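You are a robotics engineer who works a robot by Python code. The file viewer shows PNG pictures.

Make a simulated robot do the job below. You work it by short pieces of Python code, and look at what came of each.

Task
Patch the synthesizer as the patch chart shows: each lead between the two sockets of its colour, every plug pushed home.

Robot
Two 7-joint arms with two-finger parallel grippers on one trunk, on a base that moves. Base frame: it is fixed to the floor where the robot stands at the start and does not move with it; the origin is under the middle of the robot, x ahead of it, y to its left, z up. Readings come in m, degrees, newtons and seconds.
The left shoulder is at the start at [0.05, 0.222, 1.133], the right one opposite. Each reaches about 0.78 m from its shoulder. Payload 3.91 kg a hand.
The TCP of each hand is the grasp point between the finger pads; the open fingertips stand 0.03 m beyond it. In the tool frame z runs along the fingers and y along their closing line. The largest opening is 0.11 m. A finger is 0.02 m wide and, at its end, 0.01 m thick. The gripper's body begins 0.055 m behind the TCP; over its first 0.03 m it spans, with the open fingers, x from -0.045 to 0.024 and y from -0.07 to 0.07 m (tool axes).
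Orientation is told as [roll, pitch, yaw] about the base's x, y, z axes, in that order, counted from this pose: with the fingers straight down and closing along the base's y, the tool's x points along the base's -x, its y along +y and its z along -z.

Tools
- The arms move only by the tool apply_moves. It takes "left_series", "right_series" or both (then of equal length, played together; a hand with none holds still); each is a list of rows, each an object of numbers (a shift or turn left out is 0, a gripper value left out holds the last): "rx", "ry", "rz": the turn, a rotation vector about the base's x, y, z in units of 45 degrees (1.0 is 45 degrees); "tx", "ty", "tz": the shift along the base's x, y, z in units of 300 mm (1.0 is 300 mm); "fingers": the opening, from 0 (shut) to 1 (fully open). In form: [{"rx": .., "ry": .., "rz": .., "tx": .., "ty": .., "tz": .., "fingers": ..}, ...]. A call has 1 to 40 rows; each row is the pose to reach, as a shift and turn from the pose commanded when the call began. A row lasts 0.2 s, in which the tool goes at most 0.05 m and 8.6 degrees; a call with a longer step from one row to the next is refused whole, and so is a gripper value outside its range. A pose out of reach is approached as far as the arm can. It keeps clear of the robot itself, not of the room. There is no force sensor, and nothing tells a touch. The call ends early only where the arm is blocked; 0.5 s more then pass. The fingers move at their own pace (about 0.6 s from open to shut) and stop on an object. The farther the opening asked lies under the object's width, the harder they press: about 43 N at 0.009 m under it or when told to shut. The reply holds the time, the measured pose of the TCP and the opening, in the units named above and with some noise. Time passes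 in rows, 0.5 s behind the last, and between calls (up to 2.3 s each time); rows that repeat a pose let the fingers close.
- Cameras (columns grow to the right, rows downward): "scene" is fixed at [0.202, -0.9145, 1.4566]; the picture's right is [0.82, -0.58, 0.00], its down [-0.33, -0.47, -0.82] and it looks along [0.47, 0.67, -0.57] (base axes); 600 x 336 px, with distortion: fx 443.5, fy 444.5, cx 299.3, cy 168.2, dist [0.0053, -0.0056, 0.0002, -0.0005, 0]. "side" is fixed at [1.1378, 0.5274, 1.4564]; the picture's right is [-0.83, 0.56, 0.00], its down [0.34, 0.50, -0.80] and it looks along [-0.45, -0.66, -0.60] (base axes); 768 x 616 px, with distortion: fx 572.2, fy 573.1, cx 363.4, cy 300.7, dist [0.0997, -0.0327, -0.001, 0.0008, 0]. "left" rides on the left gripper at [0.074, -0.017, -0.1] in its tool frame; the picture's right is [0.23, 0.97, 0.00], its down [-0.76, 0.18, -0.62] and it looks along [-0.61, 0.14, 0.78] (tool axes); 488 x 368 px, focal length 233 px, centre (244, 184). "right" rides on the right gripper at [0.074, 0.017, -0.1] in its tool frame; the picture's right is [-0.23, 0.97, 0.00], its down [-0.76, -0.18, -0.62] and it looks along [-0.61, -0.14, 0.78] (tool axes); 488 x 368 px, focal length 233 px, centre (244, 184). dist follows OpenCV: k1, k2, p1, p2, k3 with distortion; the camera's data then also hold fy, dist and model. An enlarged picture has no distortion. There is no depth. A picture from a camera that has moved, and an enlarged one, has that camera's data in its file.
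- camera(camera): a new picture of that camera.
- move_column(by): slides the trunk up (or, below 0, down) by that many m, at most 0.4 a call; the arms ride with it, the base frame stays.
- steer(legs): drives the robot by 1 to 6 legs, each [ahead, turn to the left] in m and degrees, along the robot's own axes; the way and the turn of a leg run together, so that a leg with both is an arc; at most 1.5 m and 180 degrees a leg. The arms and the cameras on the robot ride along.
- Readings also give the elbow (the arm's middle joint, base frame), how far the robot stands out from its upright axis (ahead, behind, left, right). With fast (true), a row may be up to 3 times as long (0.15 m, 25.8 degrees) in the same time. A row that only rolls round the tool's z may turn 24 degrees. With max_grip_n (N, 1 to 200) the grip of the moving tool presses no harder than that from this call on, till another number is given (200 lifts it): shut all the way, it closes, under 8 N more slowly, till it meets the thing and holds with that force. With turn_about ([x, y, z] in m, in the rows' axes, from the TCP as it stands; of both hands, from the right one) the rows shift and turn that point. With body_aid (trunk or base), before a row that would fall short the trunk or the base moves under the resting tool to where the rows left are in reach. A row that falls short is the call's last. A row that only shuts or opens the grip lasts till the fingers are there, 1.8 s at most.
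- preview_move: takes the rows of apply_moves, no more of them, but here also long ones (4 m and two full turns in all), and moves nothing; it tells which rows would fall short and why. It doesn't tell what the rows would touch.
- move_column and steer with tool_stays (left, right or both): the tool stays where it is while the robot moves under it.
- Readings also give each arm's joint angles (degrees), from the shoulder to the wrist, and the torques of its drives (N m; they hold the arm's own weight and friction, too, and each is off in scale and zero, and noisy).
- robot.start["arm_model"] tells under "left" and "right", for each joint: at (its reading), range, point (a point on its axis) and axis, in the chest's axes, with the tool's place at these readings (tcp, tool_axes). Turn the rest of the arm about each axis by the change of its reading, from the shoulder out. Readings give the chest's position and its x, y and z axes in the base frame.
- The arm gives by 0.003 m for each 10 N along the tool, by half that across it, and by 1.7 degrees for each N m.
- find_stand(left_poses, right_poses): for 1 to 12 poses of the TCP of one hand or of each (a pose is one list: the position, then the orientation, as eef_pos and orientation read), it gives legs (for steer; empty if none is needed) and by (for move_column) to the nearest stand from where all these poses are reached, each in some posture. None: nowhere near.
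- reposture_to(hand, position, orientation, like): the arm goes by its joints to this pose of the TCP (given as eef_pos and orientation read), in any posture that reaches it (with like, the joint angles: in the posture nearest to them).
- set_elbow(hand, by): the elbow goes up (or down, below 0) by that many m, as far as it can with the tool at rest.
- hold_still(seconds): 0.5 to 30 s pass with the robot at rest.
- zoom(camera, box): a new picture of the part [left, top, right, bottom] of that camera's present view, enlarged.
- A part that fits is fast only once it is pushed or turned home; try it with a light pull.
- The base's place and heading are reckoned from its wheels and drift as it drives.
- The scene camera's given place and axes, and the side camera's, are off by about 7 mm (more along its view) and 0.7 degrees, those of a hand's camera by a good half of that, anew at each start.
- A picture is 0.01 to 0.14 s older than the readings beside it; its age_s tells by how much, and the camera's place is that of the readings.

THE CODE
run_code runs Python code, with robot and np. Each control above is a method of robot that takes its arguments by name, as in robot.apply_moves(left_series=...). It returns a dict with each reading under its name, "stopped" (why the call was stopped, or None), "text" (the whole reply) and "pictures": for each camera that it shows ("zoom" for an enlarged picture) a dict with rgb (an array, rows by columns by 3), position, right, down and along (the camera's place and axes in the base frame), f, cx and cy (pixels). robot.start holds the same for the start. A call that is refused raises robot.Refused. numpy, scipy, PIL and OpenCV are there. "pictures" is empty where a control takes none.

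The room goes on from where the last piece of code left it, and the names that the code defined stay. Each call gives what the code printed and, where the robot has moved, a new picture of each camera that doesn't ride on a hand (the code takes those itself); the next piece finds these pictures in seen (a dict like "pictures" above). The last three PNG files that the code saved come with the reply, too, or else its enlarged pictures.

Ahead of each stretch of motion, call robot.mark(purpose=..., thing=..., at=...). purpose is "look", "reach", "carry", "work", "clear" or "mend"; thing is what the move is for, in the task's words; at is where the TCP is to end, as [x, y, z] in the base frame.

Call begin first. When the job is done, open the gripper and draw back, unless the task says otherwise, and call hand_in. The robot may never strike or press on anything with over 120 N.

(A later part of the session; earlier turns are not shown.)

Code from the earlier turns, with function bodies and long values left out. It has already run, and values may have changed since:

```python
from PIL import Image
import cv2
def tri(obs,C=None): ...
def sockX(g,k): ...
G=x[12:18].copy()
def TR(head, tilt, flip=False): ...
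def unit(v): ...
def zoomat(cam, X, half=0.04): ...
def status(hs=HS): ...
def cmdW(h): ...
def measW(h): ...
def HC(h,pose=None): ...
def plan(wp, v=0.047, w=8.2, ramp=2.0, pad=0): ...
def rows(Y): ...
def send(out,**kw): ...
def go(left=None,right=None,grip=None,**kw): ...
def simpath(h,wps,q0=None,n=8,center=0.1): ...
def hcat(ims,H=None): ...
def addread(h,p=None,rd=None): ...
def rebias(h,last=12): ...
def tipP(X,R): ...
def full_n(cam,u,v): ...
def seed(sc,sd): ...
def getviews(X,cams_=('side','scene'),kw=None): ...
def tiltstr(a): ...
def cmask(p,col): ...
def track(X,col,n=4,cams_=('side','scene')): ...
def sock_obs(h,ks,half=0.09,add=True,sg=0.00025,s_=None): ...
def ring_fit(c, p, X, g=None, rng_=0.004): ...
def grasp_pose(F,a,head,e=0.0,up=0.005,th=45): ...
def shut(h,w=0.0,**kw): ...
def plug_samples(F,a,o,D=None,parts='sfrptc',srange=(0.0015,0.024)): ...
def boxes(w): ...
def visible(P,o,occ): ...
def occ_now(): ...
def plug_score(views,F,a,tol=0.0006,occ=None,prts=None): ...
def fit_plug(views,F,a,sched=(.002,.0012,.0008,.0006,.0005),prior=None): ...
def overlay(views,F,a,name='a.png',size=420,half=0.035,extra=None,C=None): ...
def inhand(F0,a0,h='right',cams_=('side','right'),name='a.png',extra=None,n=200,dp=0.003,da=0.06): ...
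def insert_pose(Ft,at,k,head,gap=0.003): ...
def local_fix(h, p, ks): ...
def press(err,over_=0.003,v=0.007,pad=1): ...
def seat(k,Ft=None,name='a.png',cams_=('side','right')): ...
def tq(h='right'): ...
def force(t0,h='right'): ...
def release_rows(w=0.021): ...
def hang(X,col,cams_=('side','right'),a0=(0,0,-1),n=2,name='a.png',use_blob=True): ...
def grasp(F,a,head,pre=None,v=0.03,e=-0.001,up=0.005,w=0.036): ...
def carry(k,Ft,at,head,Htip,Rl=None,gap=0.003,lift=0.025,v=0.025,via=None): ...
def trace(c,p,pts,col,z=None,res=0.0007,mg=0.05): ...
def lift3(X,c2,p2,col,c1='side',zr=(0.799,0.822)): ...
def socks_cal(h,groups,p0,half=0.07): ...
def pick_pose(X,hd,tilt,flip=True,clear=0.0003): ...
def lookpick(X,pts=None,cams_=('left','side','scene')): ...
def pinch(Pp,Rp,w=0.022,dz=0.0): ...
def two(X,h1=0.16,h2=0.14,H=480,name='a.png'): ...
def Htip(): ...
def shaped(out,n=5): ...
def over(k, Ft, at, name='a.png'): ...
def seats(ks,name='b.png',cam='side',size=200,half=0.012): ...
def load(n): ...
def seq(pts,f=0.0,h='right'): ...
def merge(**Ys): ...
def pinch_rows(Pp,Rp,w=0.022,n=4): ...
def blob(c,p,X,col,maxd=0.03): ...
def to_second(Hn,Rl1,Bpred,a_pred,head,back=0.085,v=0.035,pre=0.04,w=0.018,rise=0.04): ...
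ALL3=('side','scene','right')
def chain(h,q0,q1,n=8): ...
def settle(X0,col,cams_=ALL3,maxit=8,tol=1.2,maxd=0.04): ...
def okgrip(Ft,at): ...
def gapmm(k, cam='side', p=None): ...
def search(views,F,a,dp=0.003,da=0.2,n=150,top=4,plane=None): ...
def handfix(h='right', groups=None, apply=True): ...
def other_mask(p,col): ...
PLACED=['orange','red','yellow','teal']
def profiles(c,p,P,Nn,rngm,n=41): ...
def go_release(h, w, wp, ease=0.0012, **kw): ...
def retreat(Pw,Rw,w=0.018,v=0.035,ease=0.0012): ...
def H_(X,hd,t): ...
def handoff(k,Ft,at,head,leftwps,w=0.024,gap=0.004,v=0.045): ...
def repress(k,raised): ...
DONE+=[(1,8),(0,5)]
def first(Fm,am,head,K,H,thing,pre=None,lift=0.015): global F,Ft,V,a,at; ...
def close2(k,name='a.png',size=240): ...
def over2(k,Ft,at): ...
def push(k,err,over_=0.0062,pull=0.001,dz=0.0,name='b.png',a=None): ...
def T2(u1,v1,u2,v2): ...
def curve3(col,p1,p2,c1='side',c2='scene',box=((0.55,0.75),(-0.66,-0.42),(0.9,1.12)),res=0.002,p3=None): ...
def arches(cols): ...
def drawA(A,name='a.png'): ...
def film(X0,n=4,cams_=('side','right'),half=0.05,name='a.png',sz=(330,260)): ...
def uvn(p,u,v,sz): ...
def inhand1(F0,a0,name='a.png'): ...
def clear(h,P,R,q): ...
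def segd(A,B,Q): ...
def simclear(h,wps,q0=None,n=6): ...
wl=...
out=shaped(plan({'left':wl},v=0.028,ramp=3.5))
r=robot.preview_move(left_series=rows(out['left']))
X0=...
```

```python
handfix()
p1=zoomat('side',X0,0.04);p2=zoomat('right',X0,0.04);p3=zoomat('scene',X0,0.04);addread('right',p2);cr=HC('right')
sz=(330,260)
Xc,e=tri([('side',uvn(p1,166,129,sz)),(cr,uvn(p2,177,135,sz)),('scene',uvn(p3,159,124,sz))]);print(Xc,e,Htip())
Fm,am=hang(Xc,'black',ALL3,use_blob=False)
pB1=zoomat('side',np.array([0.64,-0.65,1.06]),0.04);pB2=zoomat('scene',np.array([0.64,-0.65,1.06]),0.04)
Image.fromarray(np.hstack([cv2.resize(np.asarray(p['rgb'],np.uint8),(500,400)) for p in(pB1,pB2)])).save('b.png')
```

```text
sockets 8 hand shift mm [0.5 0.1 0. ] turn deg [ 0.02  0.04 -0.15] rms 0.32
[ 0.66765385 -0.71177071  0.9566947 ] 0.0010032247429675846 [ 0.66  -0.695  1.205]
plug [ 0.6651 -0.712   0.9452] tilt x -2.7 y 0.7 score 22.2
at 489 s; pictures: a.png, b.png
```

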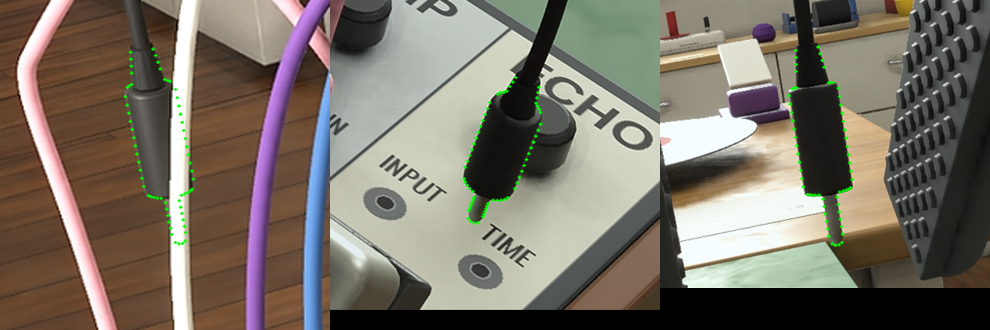

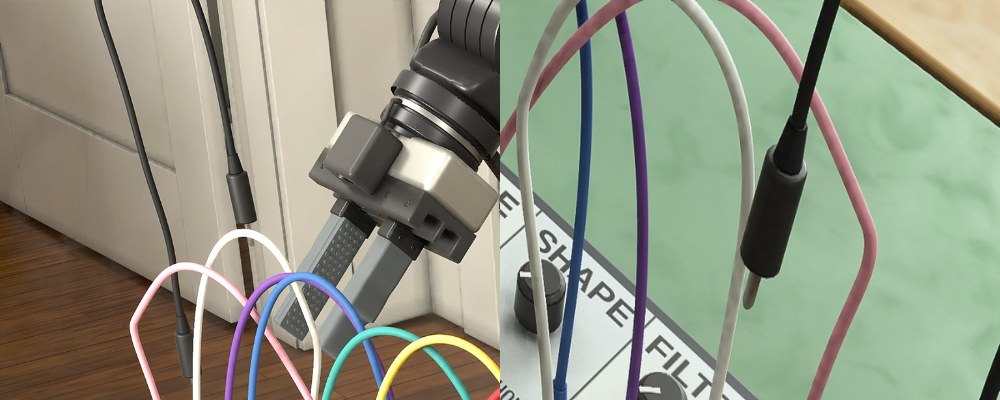

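```python
sz=(500,400)
Bc,e=tri([('side',uvn(pB1,242,198,sz)),('scene',uvn(pB2,275,218,sz))]);print(Bc,e,Bc-Htip())
FB,aB=hang(Bc,'black',('side','scene'),a0=(-0.1,0.1,-1),use_blob=False,name='b.png');dB=FB-Htip();print(dB)
K=(1,12);head=8
Fm2=Fm+[0.002,0.002,0];am2=unit([-0.03,0.02,-1])
robot.mark(purpose='reach',thing='first plug of the black lead',at=grasp_pose(Fm2,am2,head)[0].tolist())
grasp(Fm2,am2,head,pre=0.035,v=0.025,w=0.038,e=0.0);handfix()
F,a,Ft,at,V=inhand(Fm2,am2,name='c.png',dp=0.003,n=220);print(okgrip(Ft,at))
```

```text
[ 0.64359952 -0.65512325  1.05888093] 3.766886279587772e-05 [-0.01640048  0.03987675 -0.14611907]
plug [ 0.6436 -0.6528  1.0469] tilt x -2.8 y 5.2 score 23.8
[-0.01635057  0.0422304  -0.15811586]
right [0.6463, -0.7093, 0.9773] [1.9, -43.4, 6.2] w 0.0107 q [67, 41, -61, 88, 73, -60, 1] elb [ 0.24 -0.75  1.06] dev [-1.1 -0.3 -1.3] [ 0.   0.  -0.1]
t 490.9 base [0.2269, -0.2639, -33.0] chest z 1.1386
sockets 2 hand shift mm [-0.9  1.  -0.9] turn deg [0.01 0.02 0.01] rms 0.18
plug [ 0.6715 -0.7091  0.9466] tilt x -1.1 y 1.3 score 19.5 in tool [ 9.   0.3 35.6] ay 0.001 pitch 44.4
finger above face 3.5 mm, axis ahead 4.4 mm
True
at 491 s; pictures: scene, side, b.png, c.png
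```

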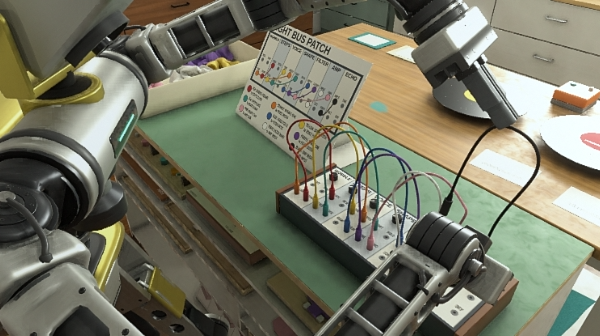

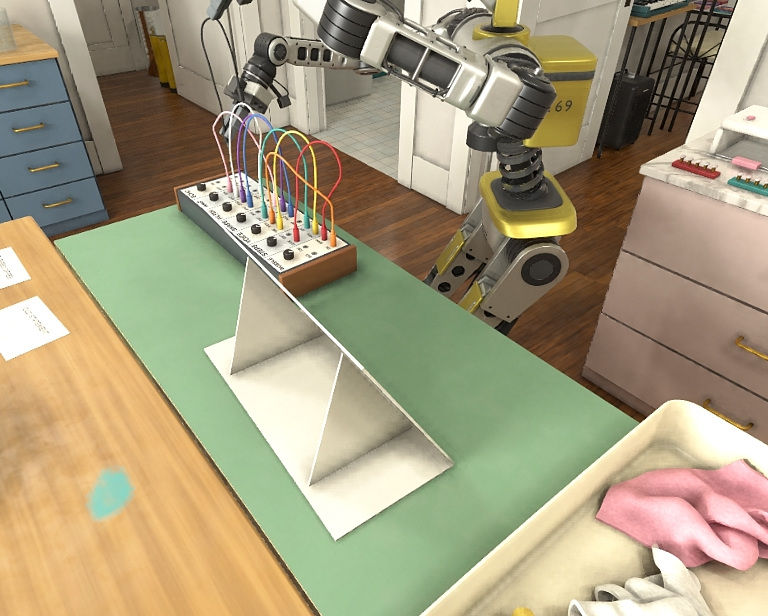

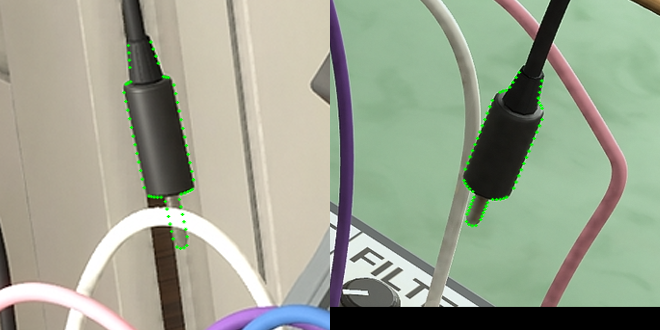

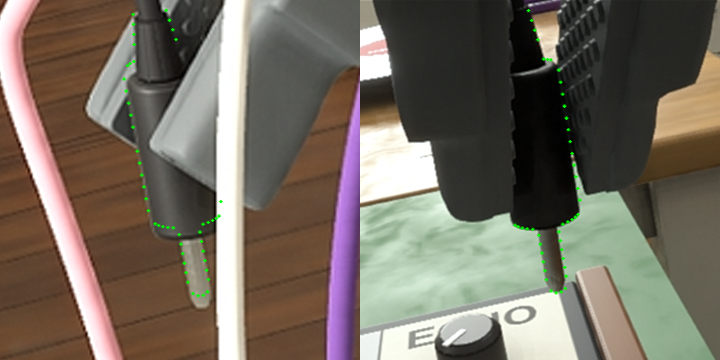

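```python
F,a,Ft,at,V=inhand1(F,a);print(okgrip(Ft,at))
for hd in (2,6):
    Pi,Ri=insert_pose(Ft,at,K,hd,0.004);simpath('right',[(Pi+[0,0,0.03],Ri),(Pi,Ri),(Pi-[0,0,0.025],Ri)],center=0.05)
print(sockX(G,K),sockX(G,(0,11)))
simclear('left',[H_((0.635,-0.645,1.165),-70,46),H_((0.63,-0.63,1.09),-70,46)])
```

```text
[(np.float64(23.3), [7.5, -0.0, 39.9]), (np.float64(23.3), [7.5, -0.0, 39.8]), (np.float64(23.3), [8.1, 0.1, 37.6]), (np.float64(23.3), [8.1, 0.1, 37.7])]
plug [ 0.6756 -0.7088  0.9446] tilt x 0.8 y 1.5 pitch 42.5
finger above face 5.8 mm, axis ahead 8.3 mm
False
   [ 0.69  -0.667  0.943] [67, 31, -66, 87, 58, -59, 17] margin 54 err 0.0 elbow [ 0.28 -0.73  1.04]
   [ 0.69  -0.667  0.913] [64, 31, -67, 85, 56, -55, 16] margin 54 err 0.0 elbow [ 0.27 -0.72  1.03]
   [ 0.69  -0.667  0.888] [61, 30, -67, 83, 54, -53, 16] margin 53 err 0.0 elbow [ 0.27 -0.72  1.02]
   [ 0.69  -0.668  0.943] [67, 32, -65, 85, 62, -58, 10] margin 55 err 0.0 elbow [ 0.28 -0.73  1.04]
   [ 0.69  -0.668  0.913] [64, 31, -66, 84, 60, -54, 9] margin 54 err 0.0 elbow [ 0.27 -0.72  1.03]
   [ 0.69  -0.668  0.888] [61, 31, -66, 82, 59, -52, 8] margin 54 err 0.0 elbow [ 0.27 -0.72  1.02]
[ 0.71140141 -0.66581955  0.86037715] [ 0.66345505 -0.63870149  0.86037715]
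   [ 0.628 -0.626  1.184] [112, 12, -85, 82, -97, 65, 40] mg 25 err 0.0 elb [ 0.64 -0.22  1.25] wr [ 0.58 -0.49  1.32] clear fore/hand/fing [0.216 0.175 0.122]
   [ 0.623 -0.611  1.109] [107, 16, -91, 94, -107, 59, 50] mg 35 err 0.0 elb [ 0.66 -0.2   1.22] wr [ 0.57 -0.48  1.24] clear fore/hand/fing [0.173 0.113 0.068]
at 491 s; pictures: a.png
```

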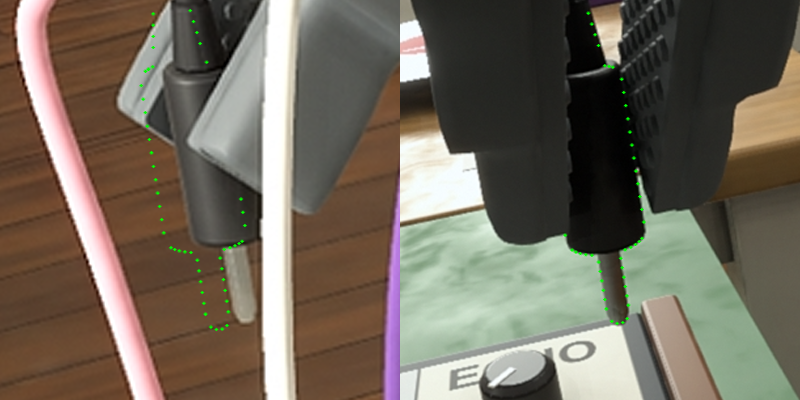

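```python
Ft=np.array([0.0083,0,0.0374]);at=np.array([np.sin(np.radians(43.5)),0,np.cos(np.radians(43.5))])
Pi,Ri=insert_pose(Ft,at,K,4,0.004);Rl=cmdW('left')[1]
robot.mark(purpose='carry',thing='first plug of the black lead to ECHO INPUT',at=Pi.tolist())
go(right=[(np.array([0.672,-0.695,0.958]),Ri,None),(Pi+[0,0,0.016],Ri,None),(Pi,Ri,None)],
   left=[(tipP((0.638,-0.65,1.17),Rl),Rl,None),(tipP((0.63,-0.63,1.115),Rl),Rl,None),(tipP((0.63,-0.63,1.092),Rl),Rl,None)],v=0.022,ramp=2.5);status()
err,a=over2(K,Ft,at)
two(np.array([0.66,-0.63,0.98]),0.14,0.13,H=480,name='b.png')
```

```text
left [0.6176, -0.6074, 1.111] [-0.2, 45.9, 109.4] w 0.0016 q [108, 16, -91, 94, -106, 59, 50] elb [ 0.66 -0.2   1.22] dev [ 0.4 -0.2 -0.4] [ 0.1 -0.1 -0.1]
right [0.6848, -0.6645, 0.9104] [0.2, -43.7, 3.7] w 0.0107 q [64, 32, -67, 85, 58, -53, 13] elb [ 0.27 -0.72  1.02] dev [-0.7 -0.7 -0.8] [ 0.2 -0.2  0.2]
t 493.0 base [0.2269, -0.2639, -33.0] chest z 1.1366
sockets 7 hand shift mm [-0.8 -0.1  0.3] turn deg [-0.01 -0.03  0.05] rms 0.31
plug [ 0.7103 -0.6658  0.8788] tilt x -0.6 y -0.0 score 21.5 in tool [ 8.5  0.1 37.1] ay 0.000 pitch 44.2
fit err [-1.28 -0.02  4.39]
hand shift [-0.   -0.07  0.  ] tip - socket mm [-1.28 -0.08  4.39] sockets [(1, 12), (1, 13)] score 20.4 res 0.3
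at 495 s; pictures: scene, side, a.png, b.png
```

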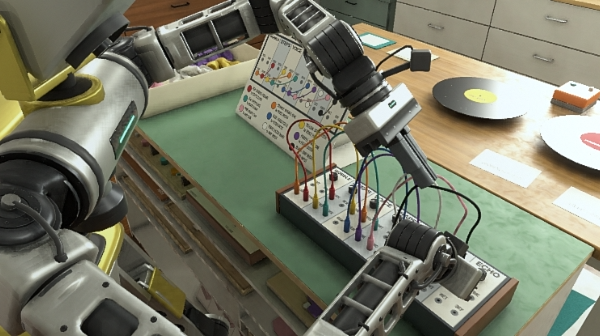

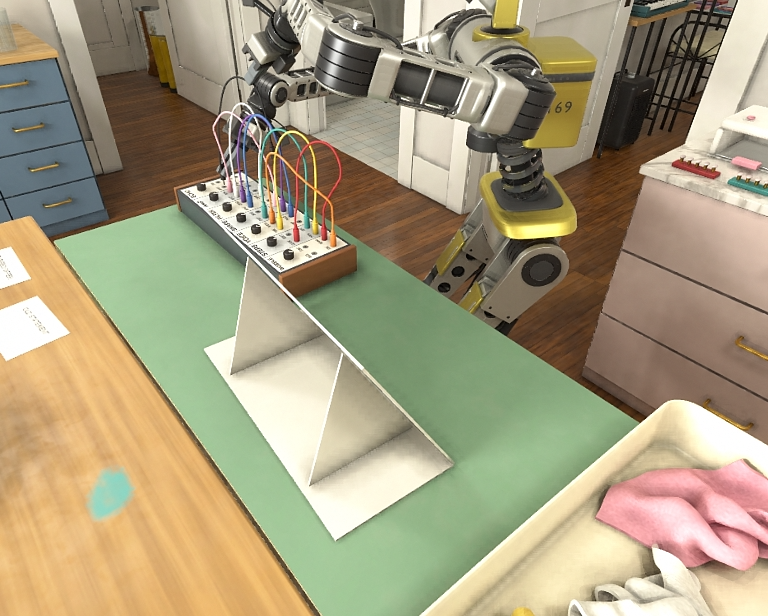

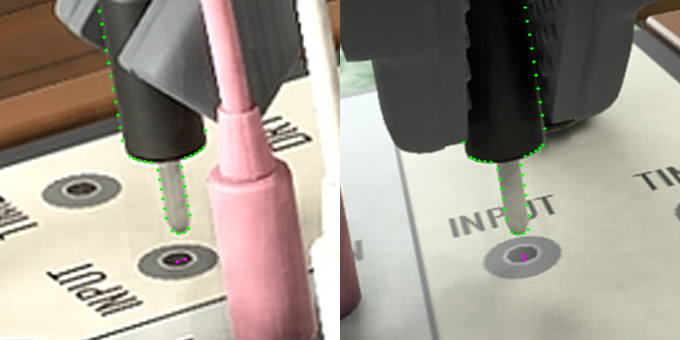

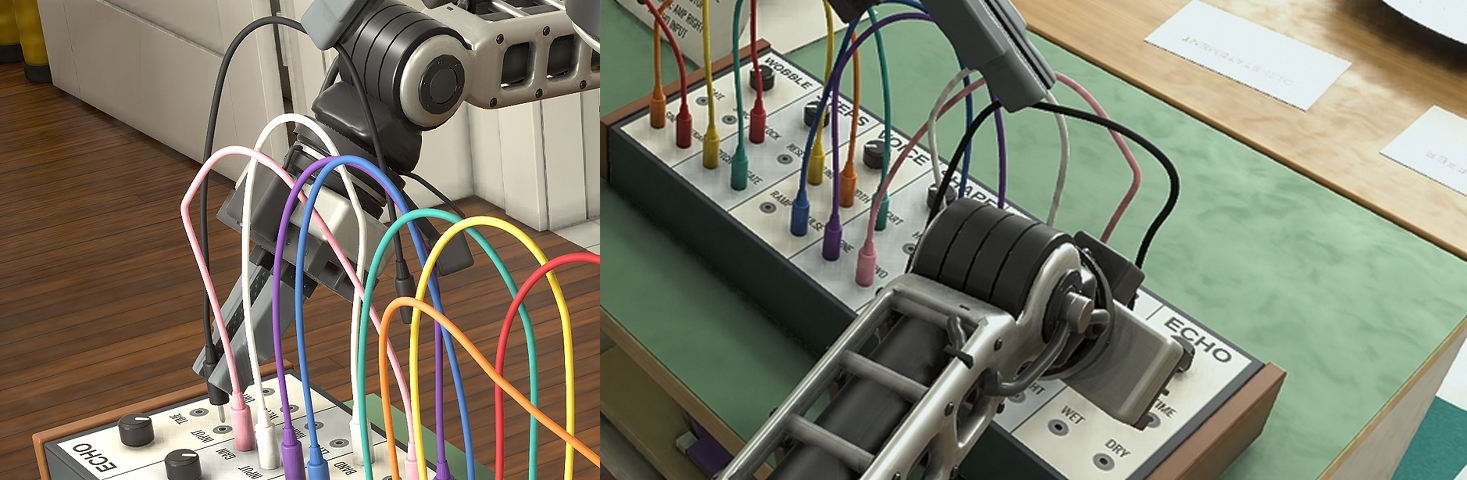

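```python
robot.mark(purpose='work',thing='push the black plug home in ECHO INPUT',at=(cmdW('right')[0]+[0.0013,0,-0.0185]).tolist())
home=push(K,err,a=a,pull=0.001)
close2(K,'a.png',400)
```

```text
pressed dev [-1.1 -0.6  5.6] force [ 2.4  1.1 -7.8] gap 0.1
pulled dev [-0.3 -0.5 -1.5] force [ 2.4  1.  -0.9] w 0.0107 gap 0.1
at 499 s; pictures: scene, side, b.png, a.png
```

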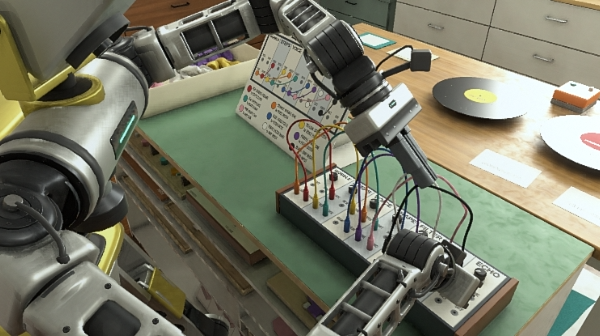

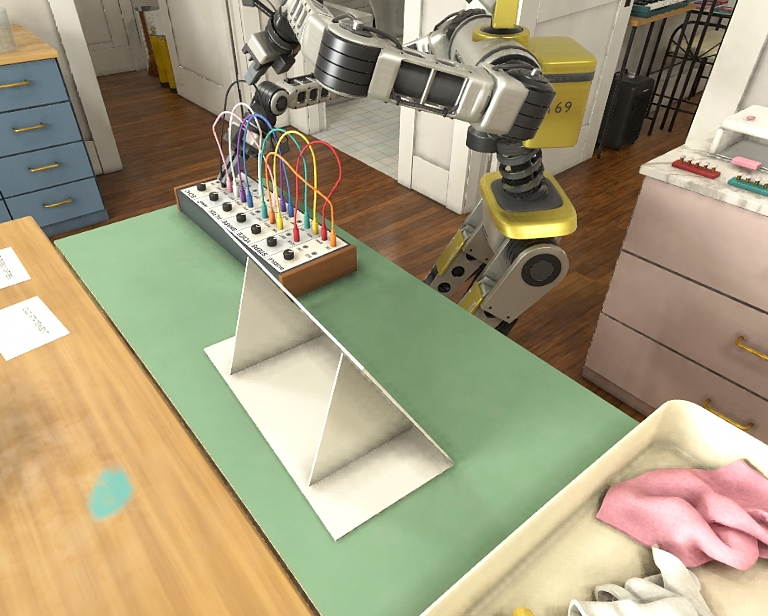

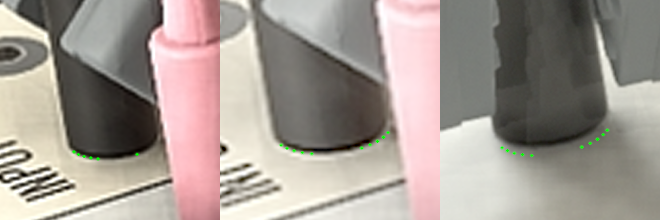

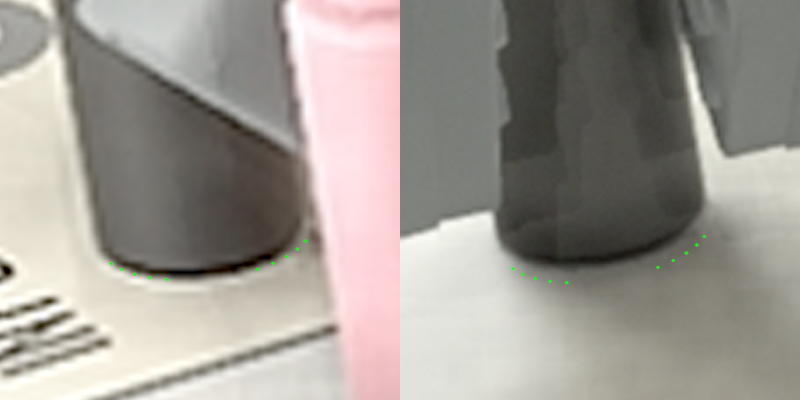

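```python
DONE.append(K)
Hn=np.array([0.628,-0.658,1.093]);Bp=Hn+dB-0.0125*aB;print(Bp)
to_second(Hn,None,Bp,aB,3,back=0.13,rise=0.05)
print(gapmm((1,12)))
film(Bp,4,cams_=ALL3,half=0.04)
```

```text
[ 0.61225305 -0.61689776  0.94731848]
left [0.6162, -0.6347, 1.1125] [-0.3, 46.0, 109.4] w 0.0016 q [107, 11, -91, 87, -105, 58, 47] elb [ 0.65 -0.23  1.23] dev [1.2 0.5 0.1] [ 0.1 -0.2 -0. ]
right [0.5529, -0.6193, 0.9689] [7.8, -42.2, -3.0] w 0.0416 q [60, 52, -61, 121, 61, -63, 32] elb [ 0.17 -0.76  1.05] dev [-0.1 -1.9 -1.3] [ 0.5  0.  -0.2]
t 502.1 base [0.2269, -0.2639, -33.0] chest z 1.1385
0.0
at 502 s; pictures: scene, side, a.png
```

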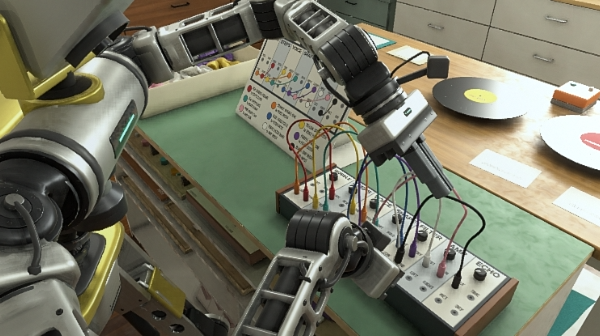

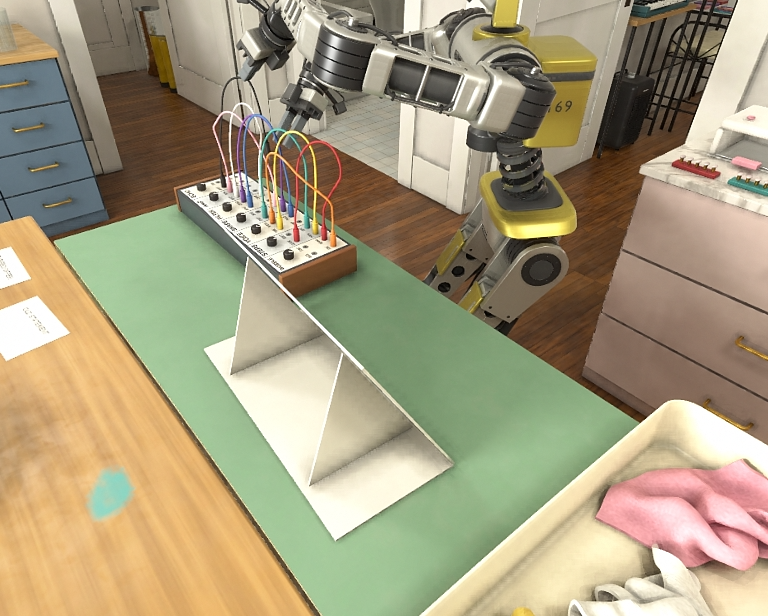

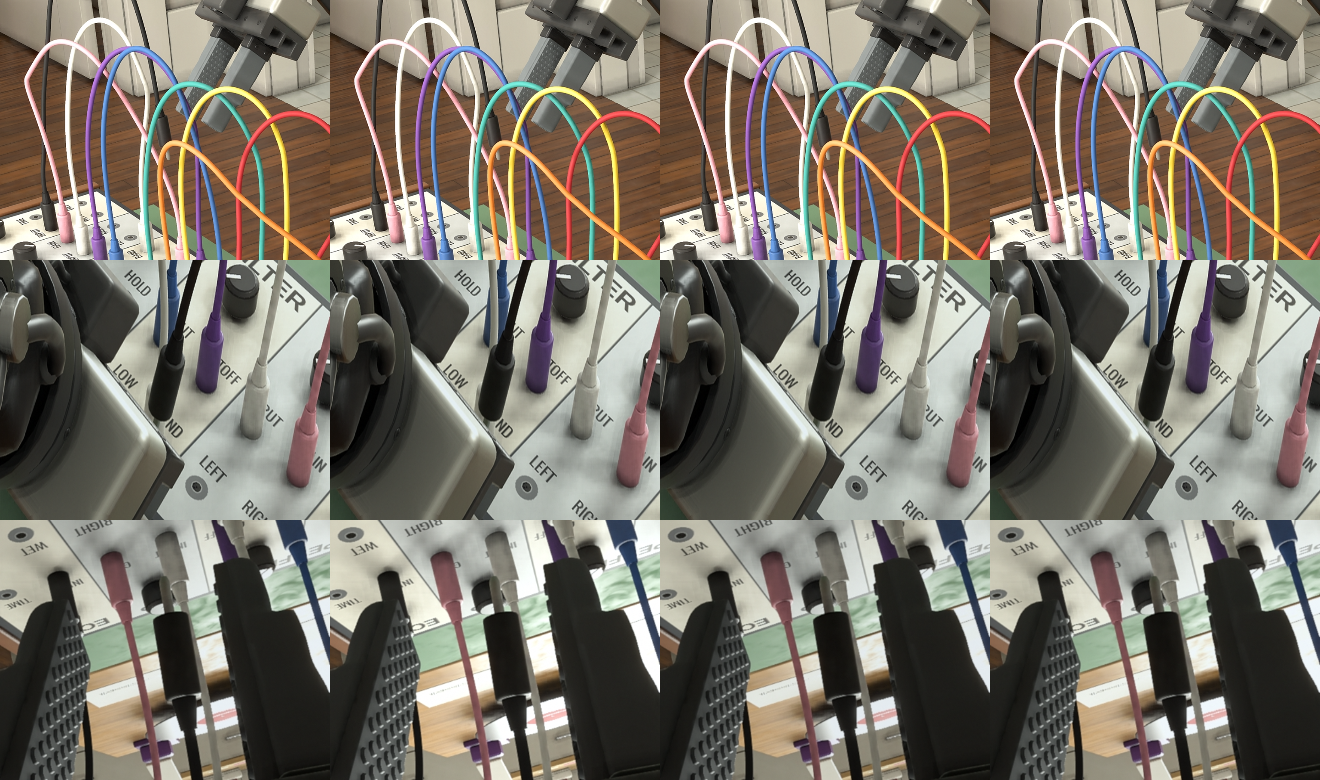

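```python
handfix()
p1=zoomat('side',Bp,0.04);p2=zoomat('right',Bp,0.04);p3=zoomat('scene',Bp,0.04);addread('right',p2);cr=HC('right');sz=(330,260)
Xc,e=tri([('side',uvn(p1,165,131,sz)),(cr,uvn(p2,177,135,sz)),('scene',uvn(p3,166,126,sz))]);print(Xc,e)
Fb,ab=hang(Xc,'black',ALL3,a0=aB,use_blob=False)
```

```text
sockets 7 hand shift mm [ 0.6  0.2 -1.3] turn deg [ 0.12  0.03 -0.11] rms 0.32
[ 0.61462755 -0.61436288  0.94826304] 0.0008897456576234727
plug [ 0.6153 -0.613   0.9354] tilt x -2.7 y 5.2 score 20.7
at 502 s; pictures: a.png
```

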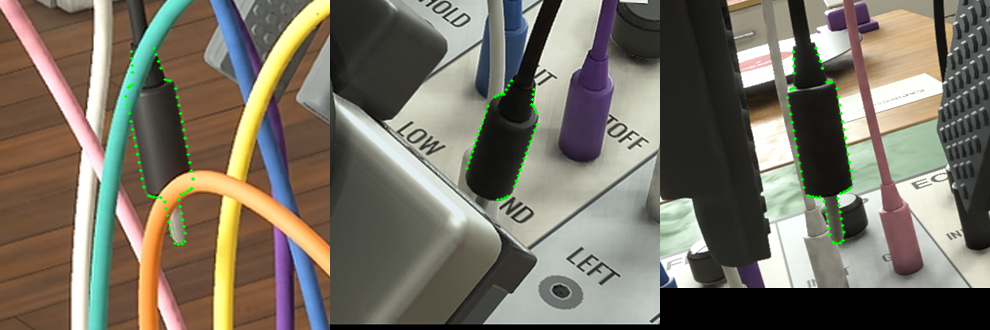

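```python
K=(0,11)
robot.mark(purpose='reach',thing='second plug of the black lead',at=grasp_pose(Fb,ab,3)[0].tolist())
grasp(Fb,ab,3,v=0.025,e=-0.001);handfix()
F,a,Ft,at,V=inhand(Fb,ab,dp=0.002,n=160);print(okgrip(Ft,at))
wl=[H_((0.628,-0.645,1.135),-70,46),H_((0.61,-0.54,1.20),-66,40),H_((0.58,-0.40,1.22),-60,34)]
simclear('left',wl)
```

```text
right [0.5975, -0.6138, 0.9694] [7.3, -42.4, -2.4] w 0.0105 q [63, 44, -62, 112, 59, -64, 30] elb [ 0.22 -0.75  1.04] dev [-0.1 -1.   0.5] [ 0.  -0.   0.1]
t 504.1 base [0.2269, -0.2639, -33.0] chest z 1.1385
sockets 7 hand shift mm [ 0.6 -0.5  0.7] turn deg [-0.07 -0.02 -0.  ] rms 0.22
plug [ 0.6136 -0.6135  0.9358] tilt x -1.1 y 5.3 score 17.9 in tool [16.   0.2 31.5] ay 0.000 pitch 43.5
finger above face 5.4 mm, axis ahead -3.5 mm
True
   [ 0.621 -0.626  1.154] [111, 12, -88, 87, -101, 62, 45] mg 34 err 0.0 elb [ 0.65 -0.22  1.24] wr [ 0.57 -0.49  1.29] clear fore/hand/fing [0.178 0.121 0.091]
   [ 0.603 -0.524  1.221] [121, 24, -82, 99, -87, 77, 48] mg 37 err 0.0 elb [ 0.65 -0.15  1.28] wr [ 0.55 -0.41  1.37] clear fore/hand/fing [0.213 0.164 0.104]
   [ 0.572 -0.386  1.243] [130, 41, -76, 116, -72, 90, 55] mg 25 err 0.0 elb [ 0.64 -0.05  1.3 ] wr [ 0.51 -0.29  1.4 ] clear fore/hand/fing [0.286 0.227 0.154]
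at 504 s; pictures: scene, side, a.png
```

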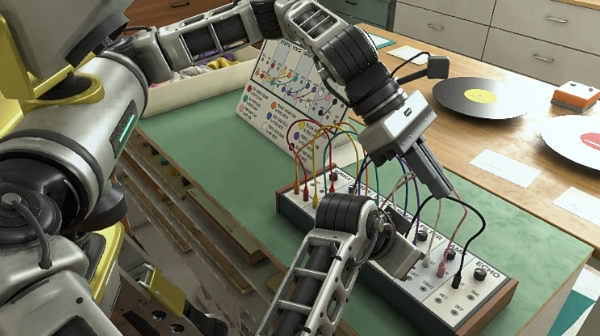

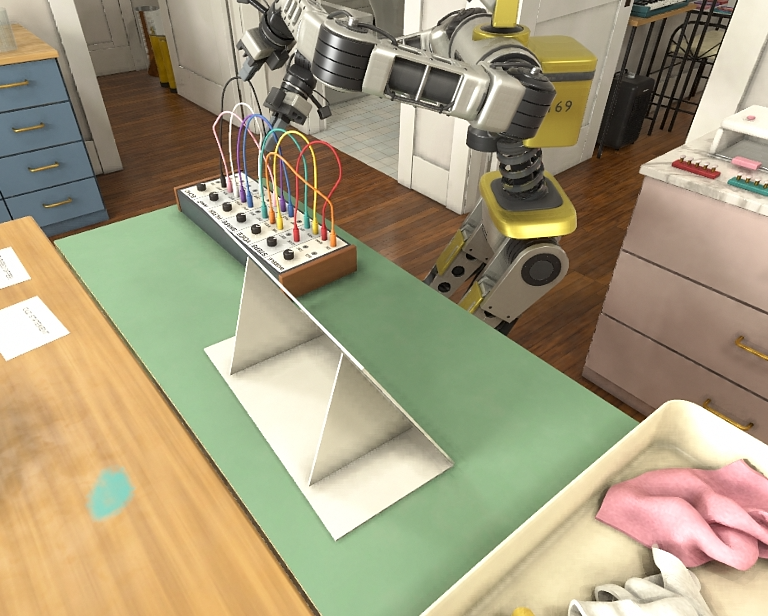

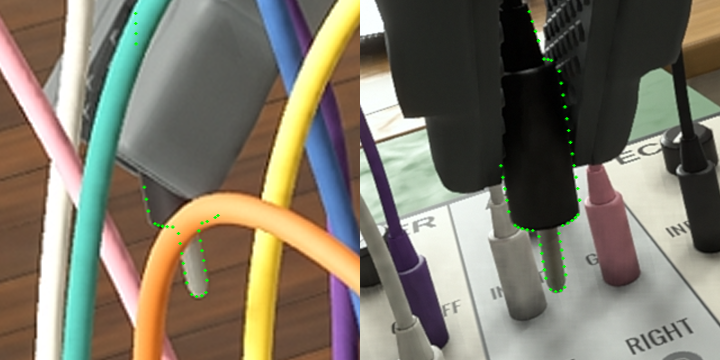

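```python
Ft=Ft+np.array([-0.0005,0,0.0006])
wl=[H_((0.626,-0.645,1.135),-70,46),H_((0.605,-0.54,1.20),-66,40),H_((0.565,-0.40,1.225),-60,34)]
wl=[(wl[0][0],wl[0][1],0.024),(wl[1][0],wl[1][1],0.04),(wl[2][0],wl[2][1],0.06)]
Pi,Ri=insert_pose(Ft,at,K,3,0.004)
robot.mark(purpose='carry',thing='second plug of the black lead to AMP RIGHT',at=Pi.tolist())
handoff(K,Ft,at,3,wl,v=0.035)
err,a=over2(K,Ft,at)
```

```text
left [0.5535, -0.3825, 1.2486] [0.1, 34.0, 119.5] w 0.0597 q [130, 39, -74, 116, -71, 92, 57] elb [ 0.64 -0.06  1.3 ] dev [ 1.  -0.3  0.4] [-0.   0.1 -0.2]
right [0.6449, -0.636, 0.9112] [0.5, -43.5, 2.2] w 0.0105 q [61, 37, -68, 98, 52, -56, 24] elb [ 0.24 -0.73  1.02] dev [-1.6 -0.2 -1.1] [ 0.4 -0.  -0.1]
t 507.3 base [0.2269, -0.2639, -33.0] chest z 1.1384
sockets 7 hand shift mm [-0.7  0.3  0.3] turn deg [ 0.2   0.04 -0.08] rms 0.42
plug [ 0.6626 -0.6384  0.8783] tilt x -1.3 y 0.1 score 17.2 in tool [15.8  0.  32.2] ay 0.000 pitch 44.8
fit err [-1.18  0.34  3.91]
hand shift [-0.08  0.01 -0.07] tip - socket mm [-1.26  0.35  3.84] sockets [(0, 10), (0, 11), (0, 12)] score 12.9 res 0.5
at 507 s; pictures: scene, side, a.png
```

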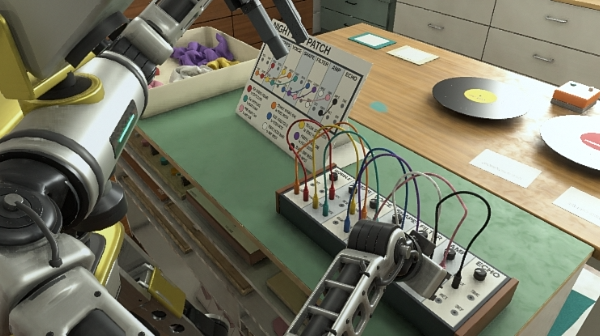

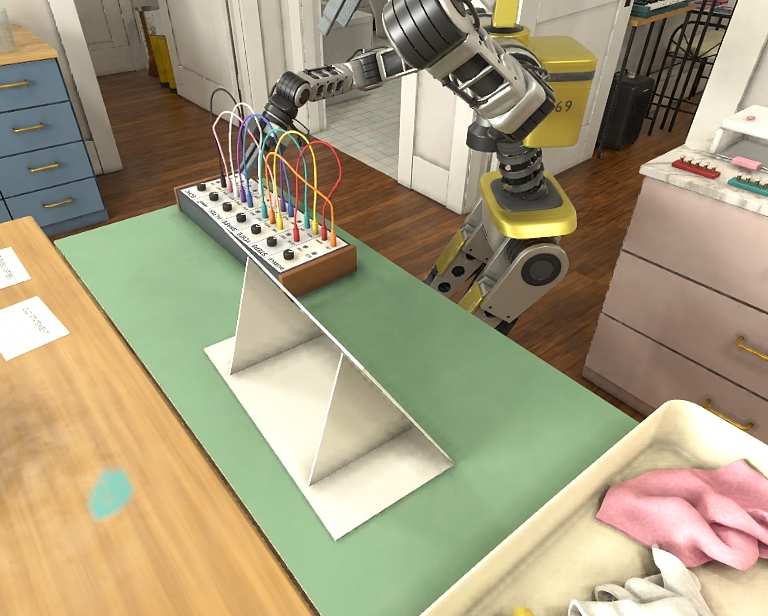

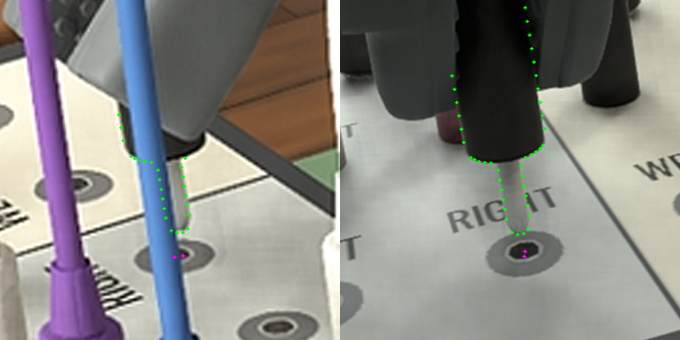

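```python
robot.mark(purpose='work',thing='push the black plug home in AMP RIGHT',at=(cmdW('right')[0]+[0.0013,0,-0.018]).tolist())
home=push(K,err,a=a,pull=0.001)
close2(K,'a.png',400)
print([(k,gapmm(k)) for k in DONE])
```

```text
pressed dev [ 0.2 -1.1  4.8] force [ 4.3  1.2 -9.6] gap -0.2
pulled dev [ 1.1 -1.  -2.3] force [-1.5  1.4  3. ] w 0.0105 gap 0.1
[((0, 0), 0.2), ((0, 1), 0.4), ((0, 2), 0.3), ((0, 3), 0.3), ((1, 2), 0.3), ((1, 4), 0.3), ((1, 5), 0.3), ((1, 6), 0.4), ((1, 8), 0.3), ((0, 5), 0.4), ((1, 9), 0.5), ((0, 6), 0.3), ((0, 7), 0.2), ((1, 11), 0.4), ((1, 10), 0.7), ((0, 9), 0.1), ((1, 12), 0.0)]
at 510 s; pictures: scene, side, b.png, a.png
```

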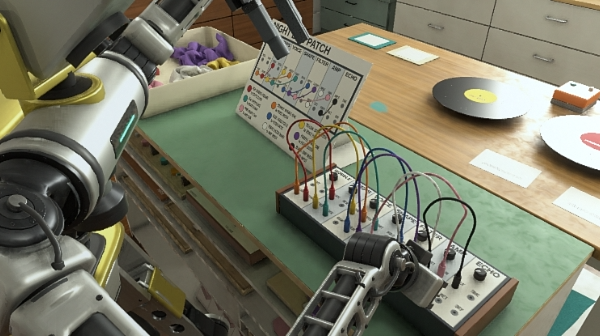

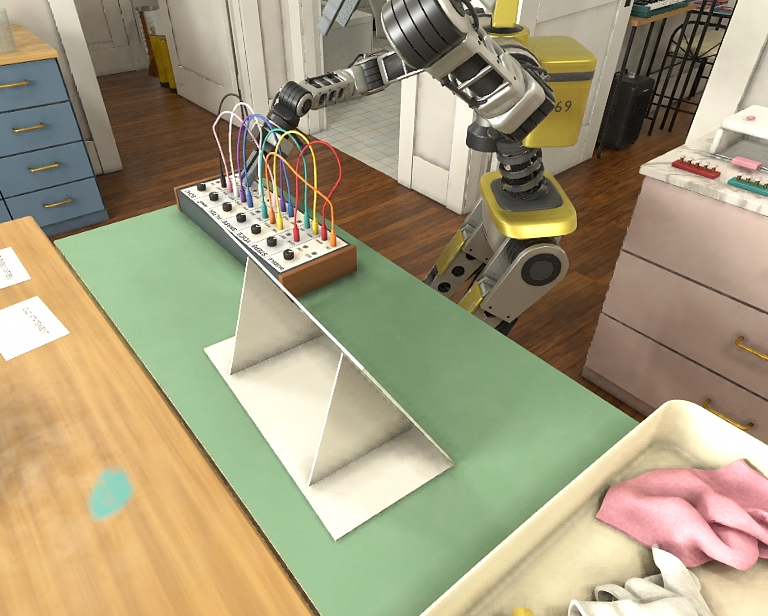

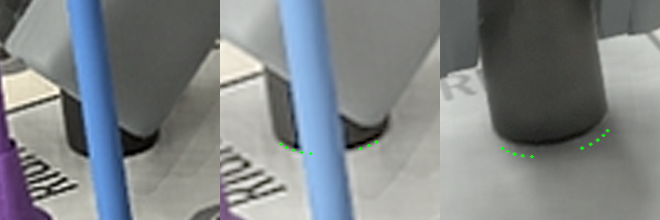

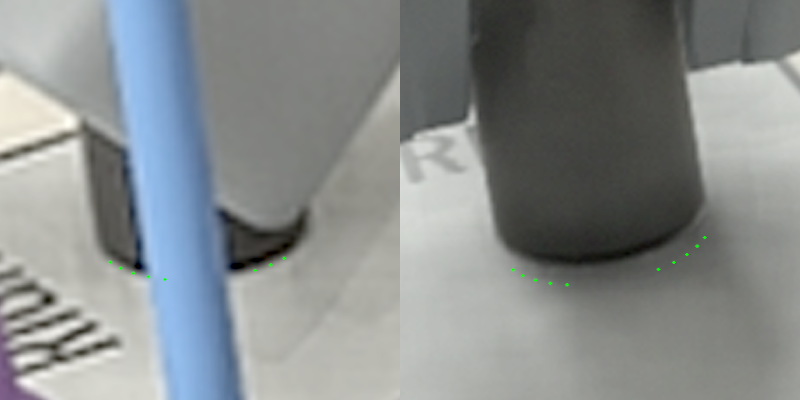

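```python
DONE.append(K);PLACED.append('black')
seats(DONE,name='a.png',size=240)
print([gapmm((1,10)) for i in range(4)])
def height(k,cams_=('side',)):
    # height of the plug, from its whole outline
    S=sockX(G,k);V=getviews(S+[0,0,0.012],cams_);zs=np.arange(-0.001,0.0025,0.0001);a0=np.array([0,0,-1.]);out=[]
    for v in V:
        sc=[plug_score([v],S+[0,0,z],a0,0.0001) for z in zs];out.append(round(zs[int(np.argmax(sc))]*1000,1))
    return out
```

```text
[0.3, 0.4, 0.6, 0.7]
at 510 s; pictures: a.png
```

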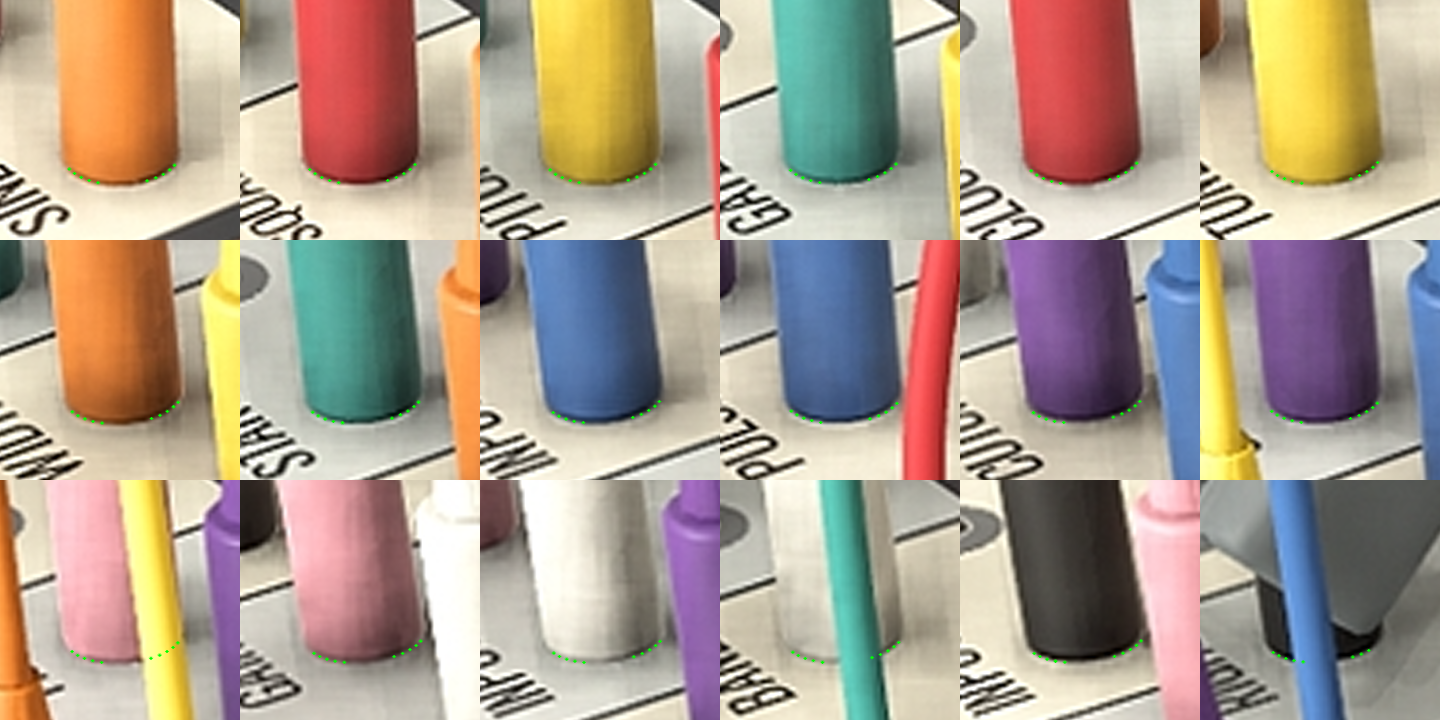

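```python
Pw,Rw=np.array([0.505,-0.70,1.0]),TR(5,45)
simpath('right',[(cmdW('right')[0]+[-0.06,0,0.035],cmdW('right')[1]),(Pw,Rw)],center=0.05)
robot.mark(purpose='clear',thing='hands clear of the patched synthesizer',at=Pw.tolist())
Y=retreat(Pw,Rw);n=len(Y);Y[-4:,6]=np.linspace(Y[-5,6],0.06/0.11,5)[1:]
send({'right':Y});status()
print([(k,gapmm(k)) for k in DONE])
seats(DONE,name='a.png',size=200)
pa=zoomat('scene',np.array([0.68,-0.50,0.90]),0.13);pb=zoomat('scene',np.array([0.82,-0.0,0.93]),0.13)
Image.fromarray(np.vstack([cv2.resize(np.asarray(p['rgb'],np.uint8),(1400,784),interpolation=cv2.INTER_CUBIC) for p in(pa,)])).save('b.png')
Image.fromarray(cv2.resize(np.asarray(pb['rgb'],np.uint8),(1400,784),interpolation=cv2.INTER_CUBIC)).save('c.png')
```

```text
[ 0.592 -0.639  0.93 ] [57, 48, -65, 114, 51, -58, 29] margin 30 err 0.0 elbow [ 0.19 -0.75  1.03]
   [ 0.505 -0.7    1.   ] [60, 71, -57, 123, 75, -55, 14] margin 21 err 0.0 elbow [ 0.09 -0.77  1.09]
left [0.5529, -0.3842, 1.2477] [-0.1, 33.9, 119.5] w 0.0597 q [130, 39, -74, 116, -71, 92, 57] elb [ 0.64 -0.06  1.3 ] dev [ 0.4 -2.  -0.5] [ 0.1 -0.  -0.1]
right [0.4985, -0.6955, 0.9976] [-0.4, -45.0, 5.2] w 0.0595 q [59, 71, -56, 123, 75, -55, 13] elb [ 0.08 -0.76  1.09] dev [-0.  -0.  -2.4] [-0.3 -0.   0.3]
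t 513.9 base [0.2269, -0.2639, -33.0] chest z 1.1376
[((0, 0), 0.2), ((0, 1), 0.4), ((0, 2), 0.3), ((0, 3), 0.3), ((1, 2), 0.3), ((1, 4), 0.3), ((1, 5), 0.4), ((1, 6), 0.4), ((1, 8), 0.3), ((0, 5), 0.4), ((1, 9), 0.5), ((0, 6), 0.3), ((0, 7), 0.2), ((1, 11), 0.4), ((1, 10), 0.6), ((0, 9), 0.0), ((1, 12), 0.1), ((0, 11), -0.1)]
at 514 s; pictures: scene, side, a.png, b.png, c.png
```

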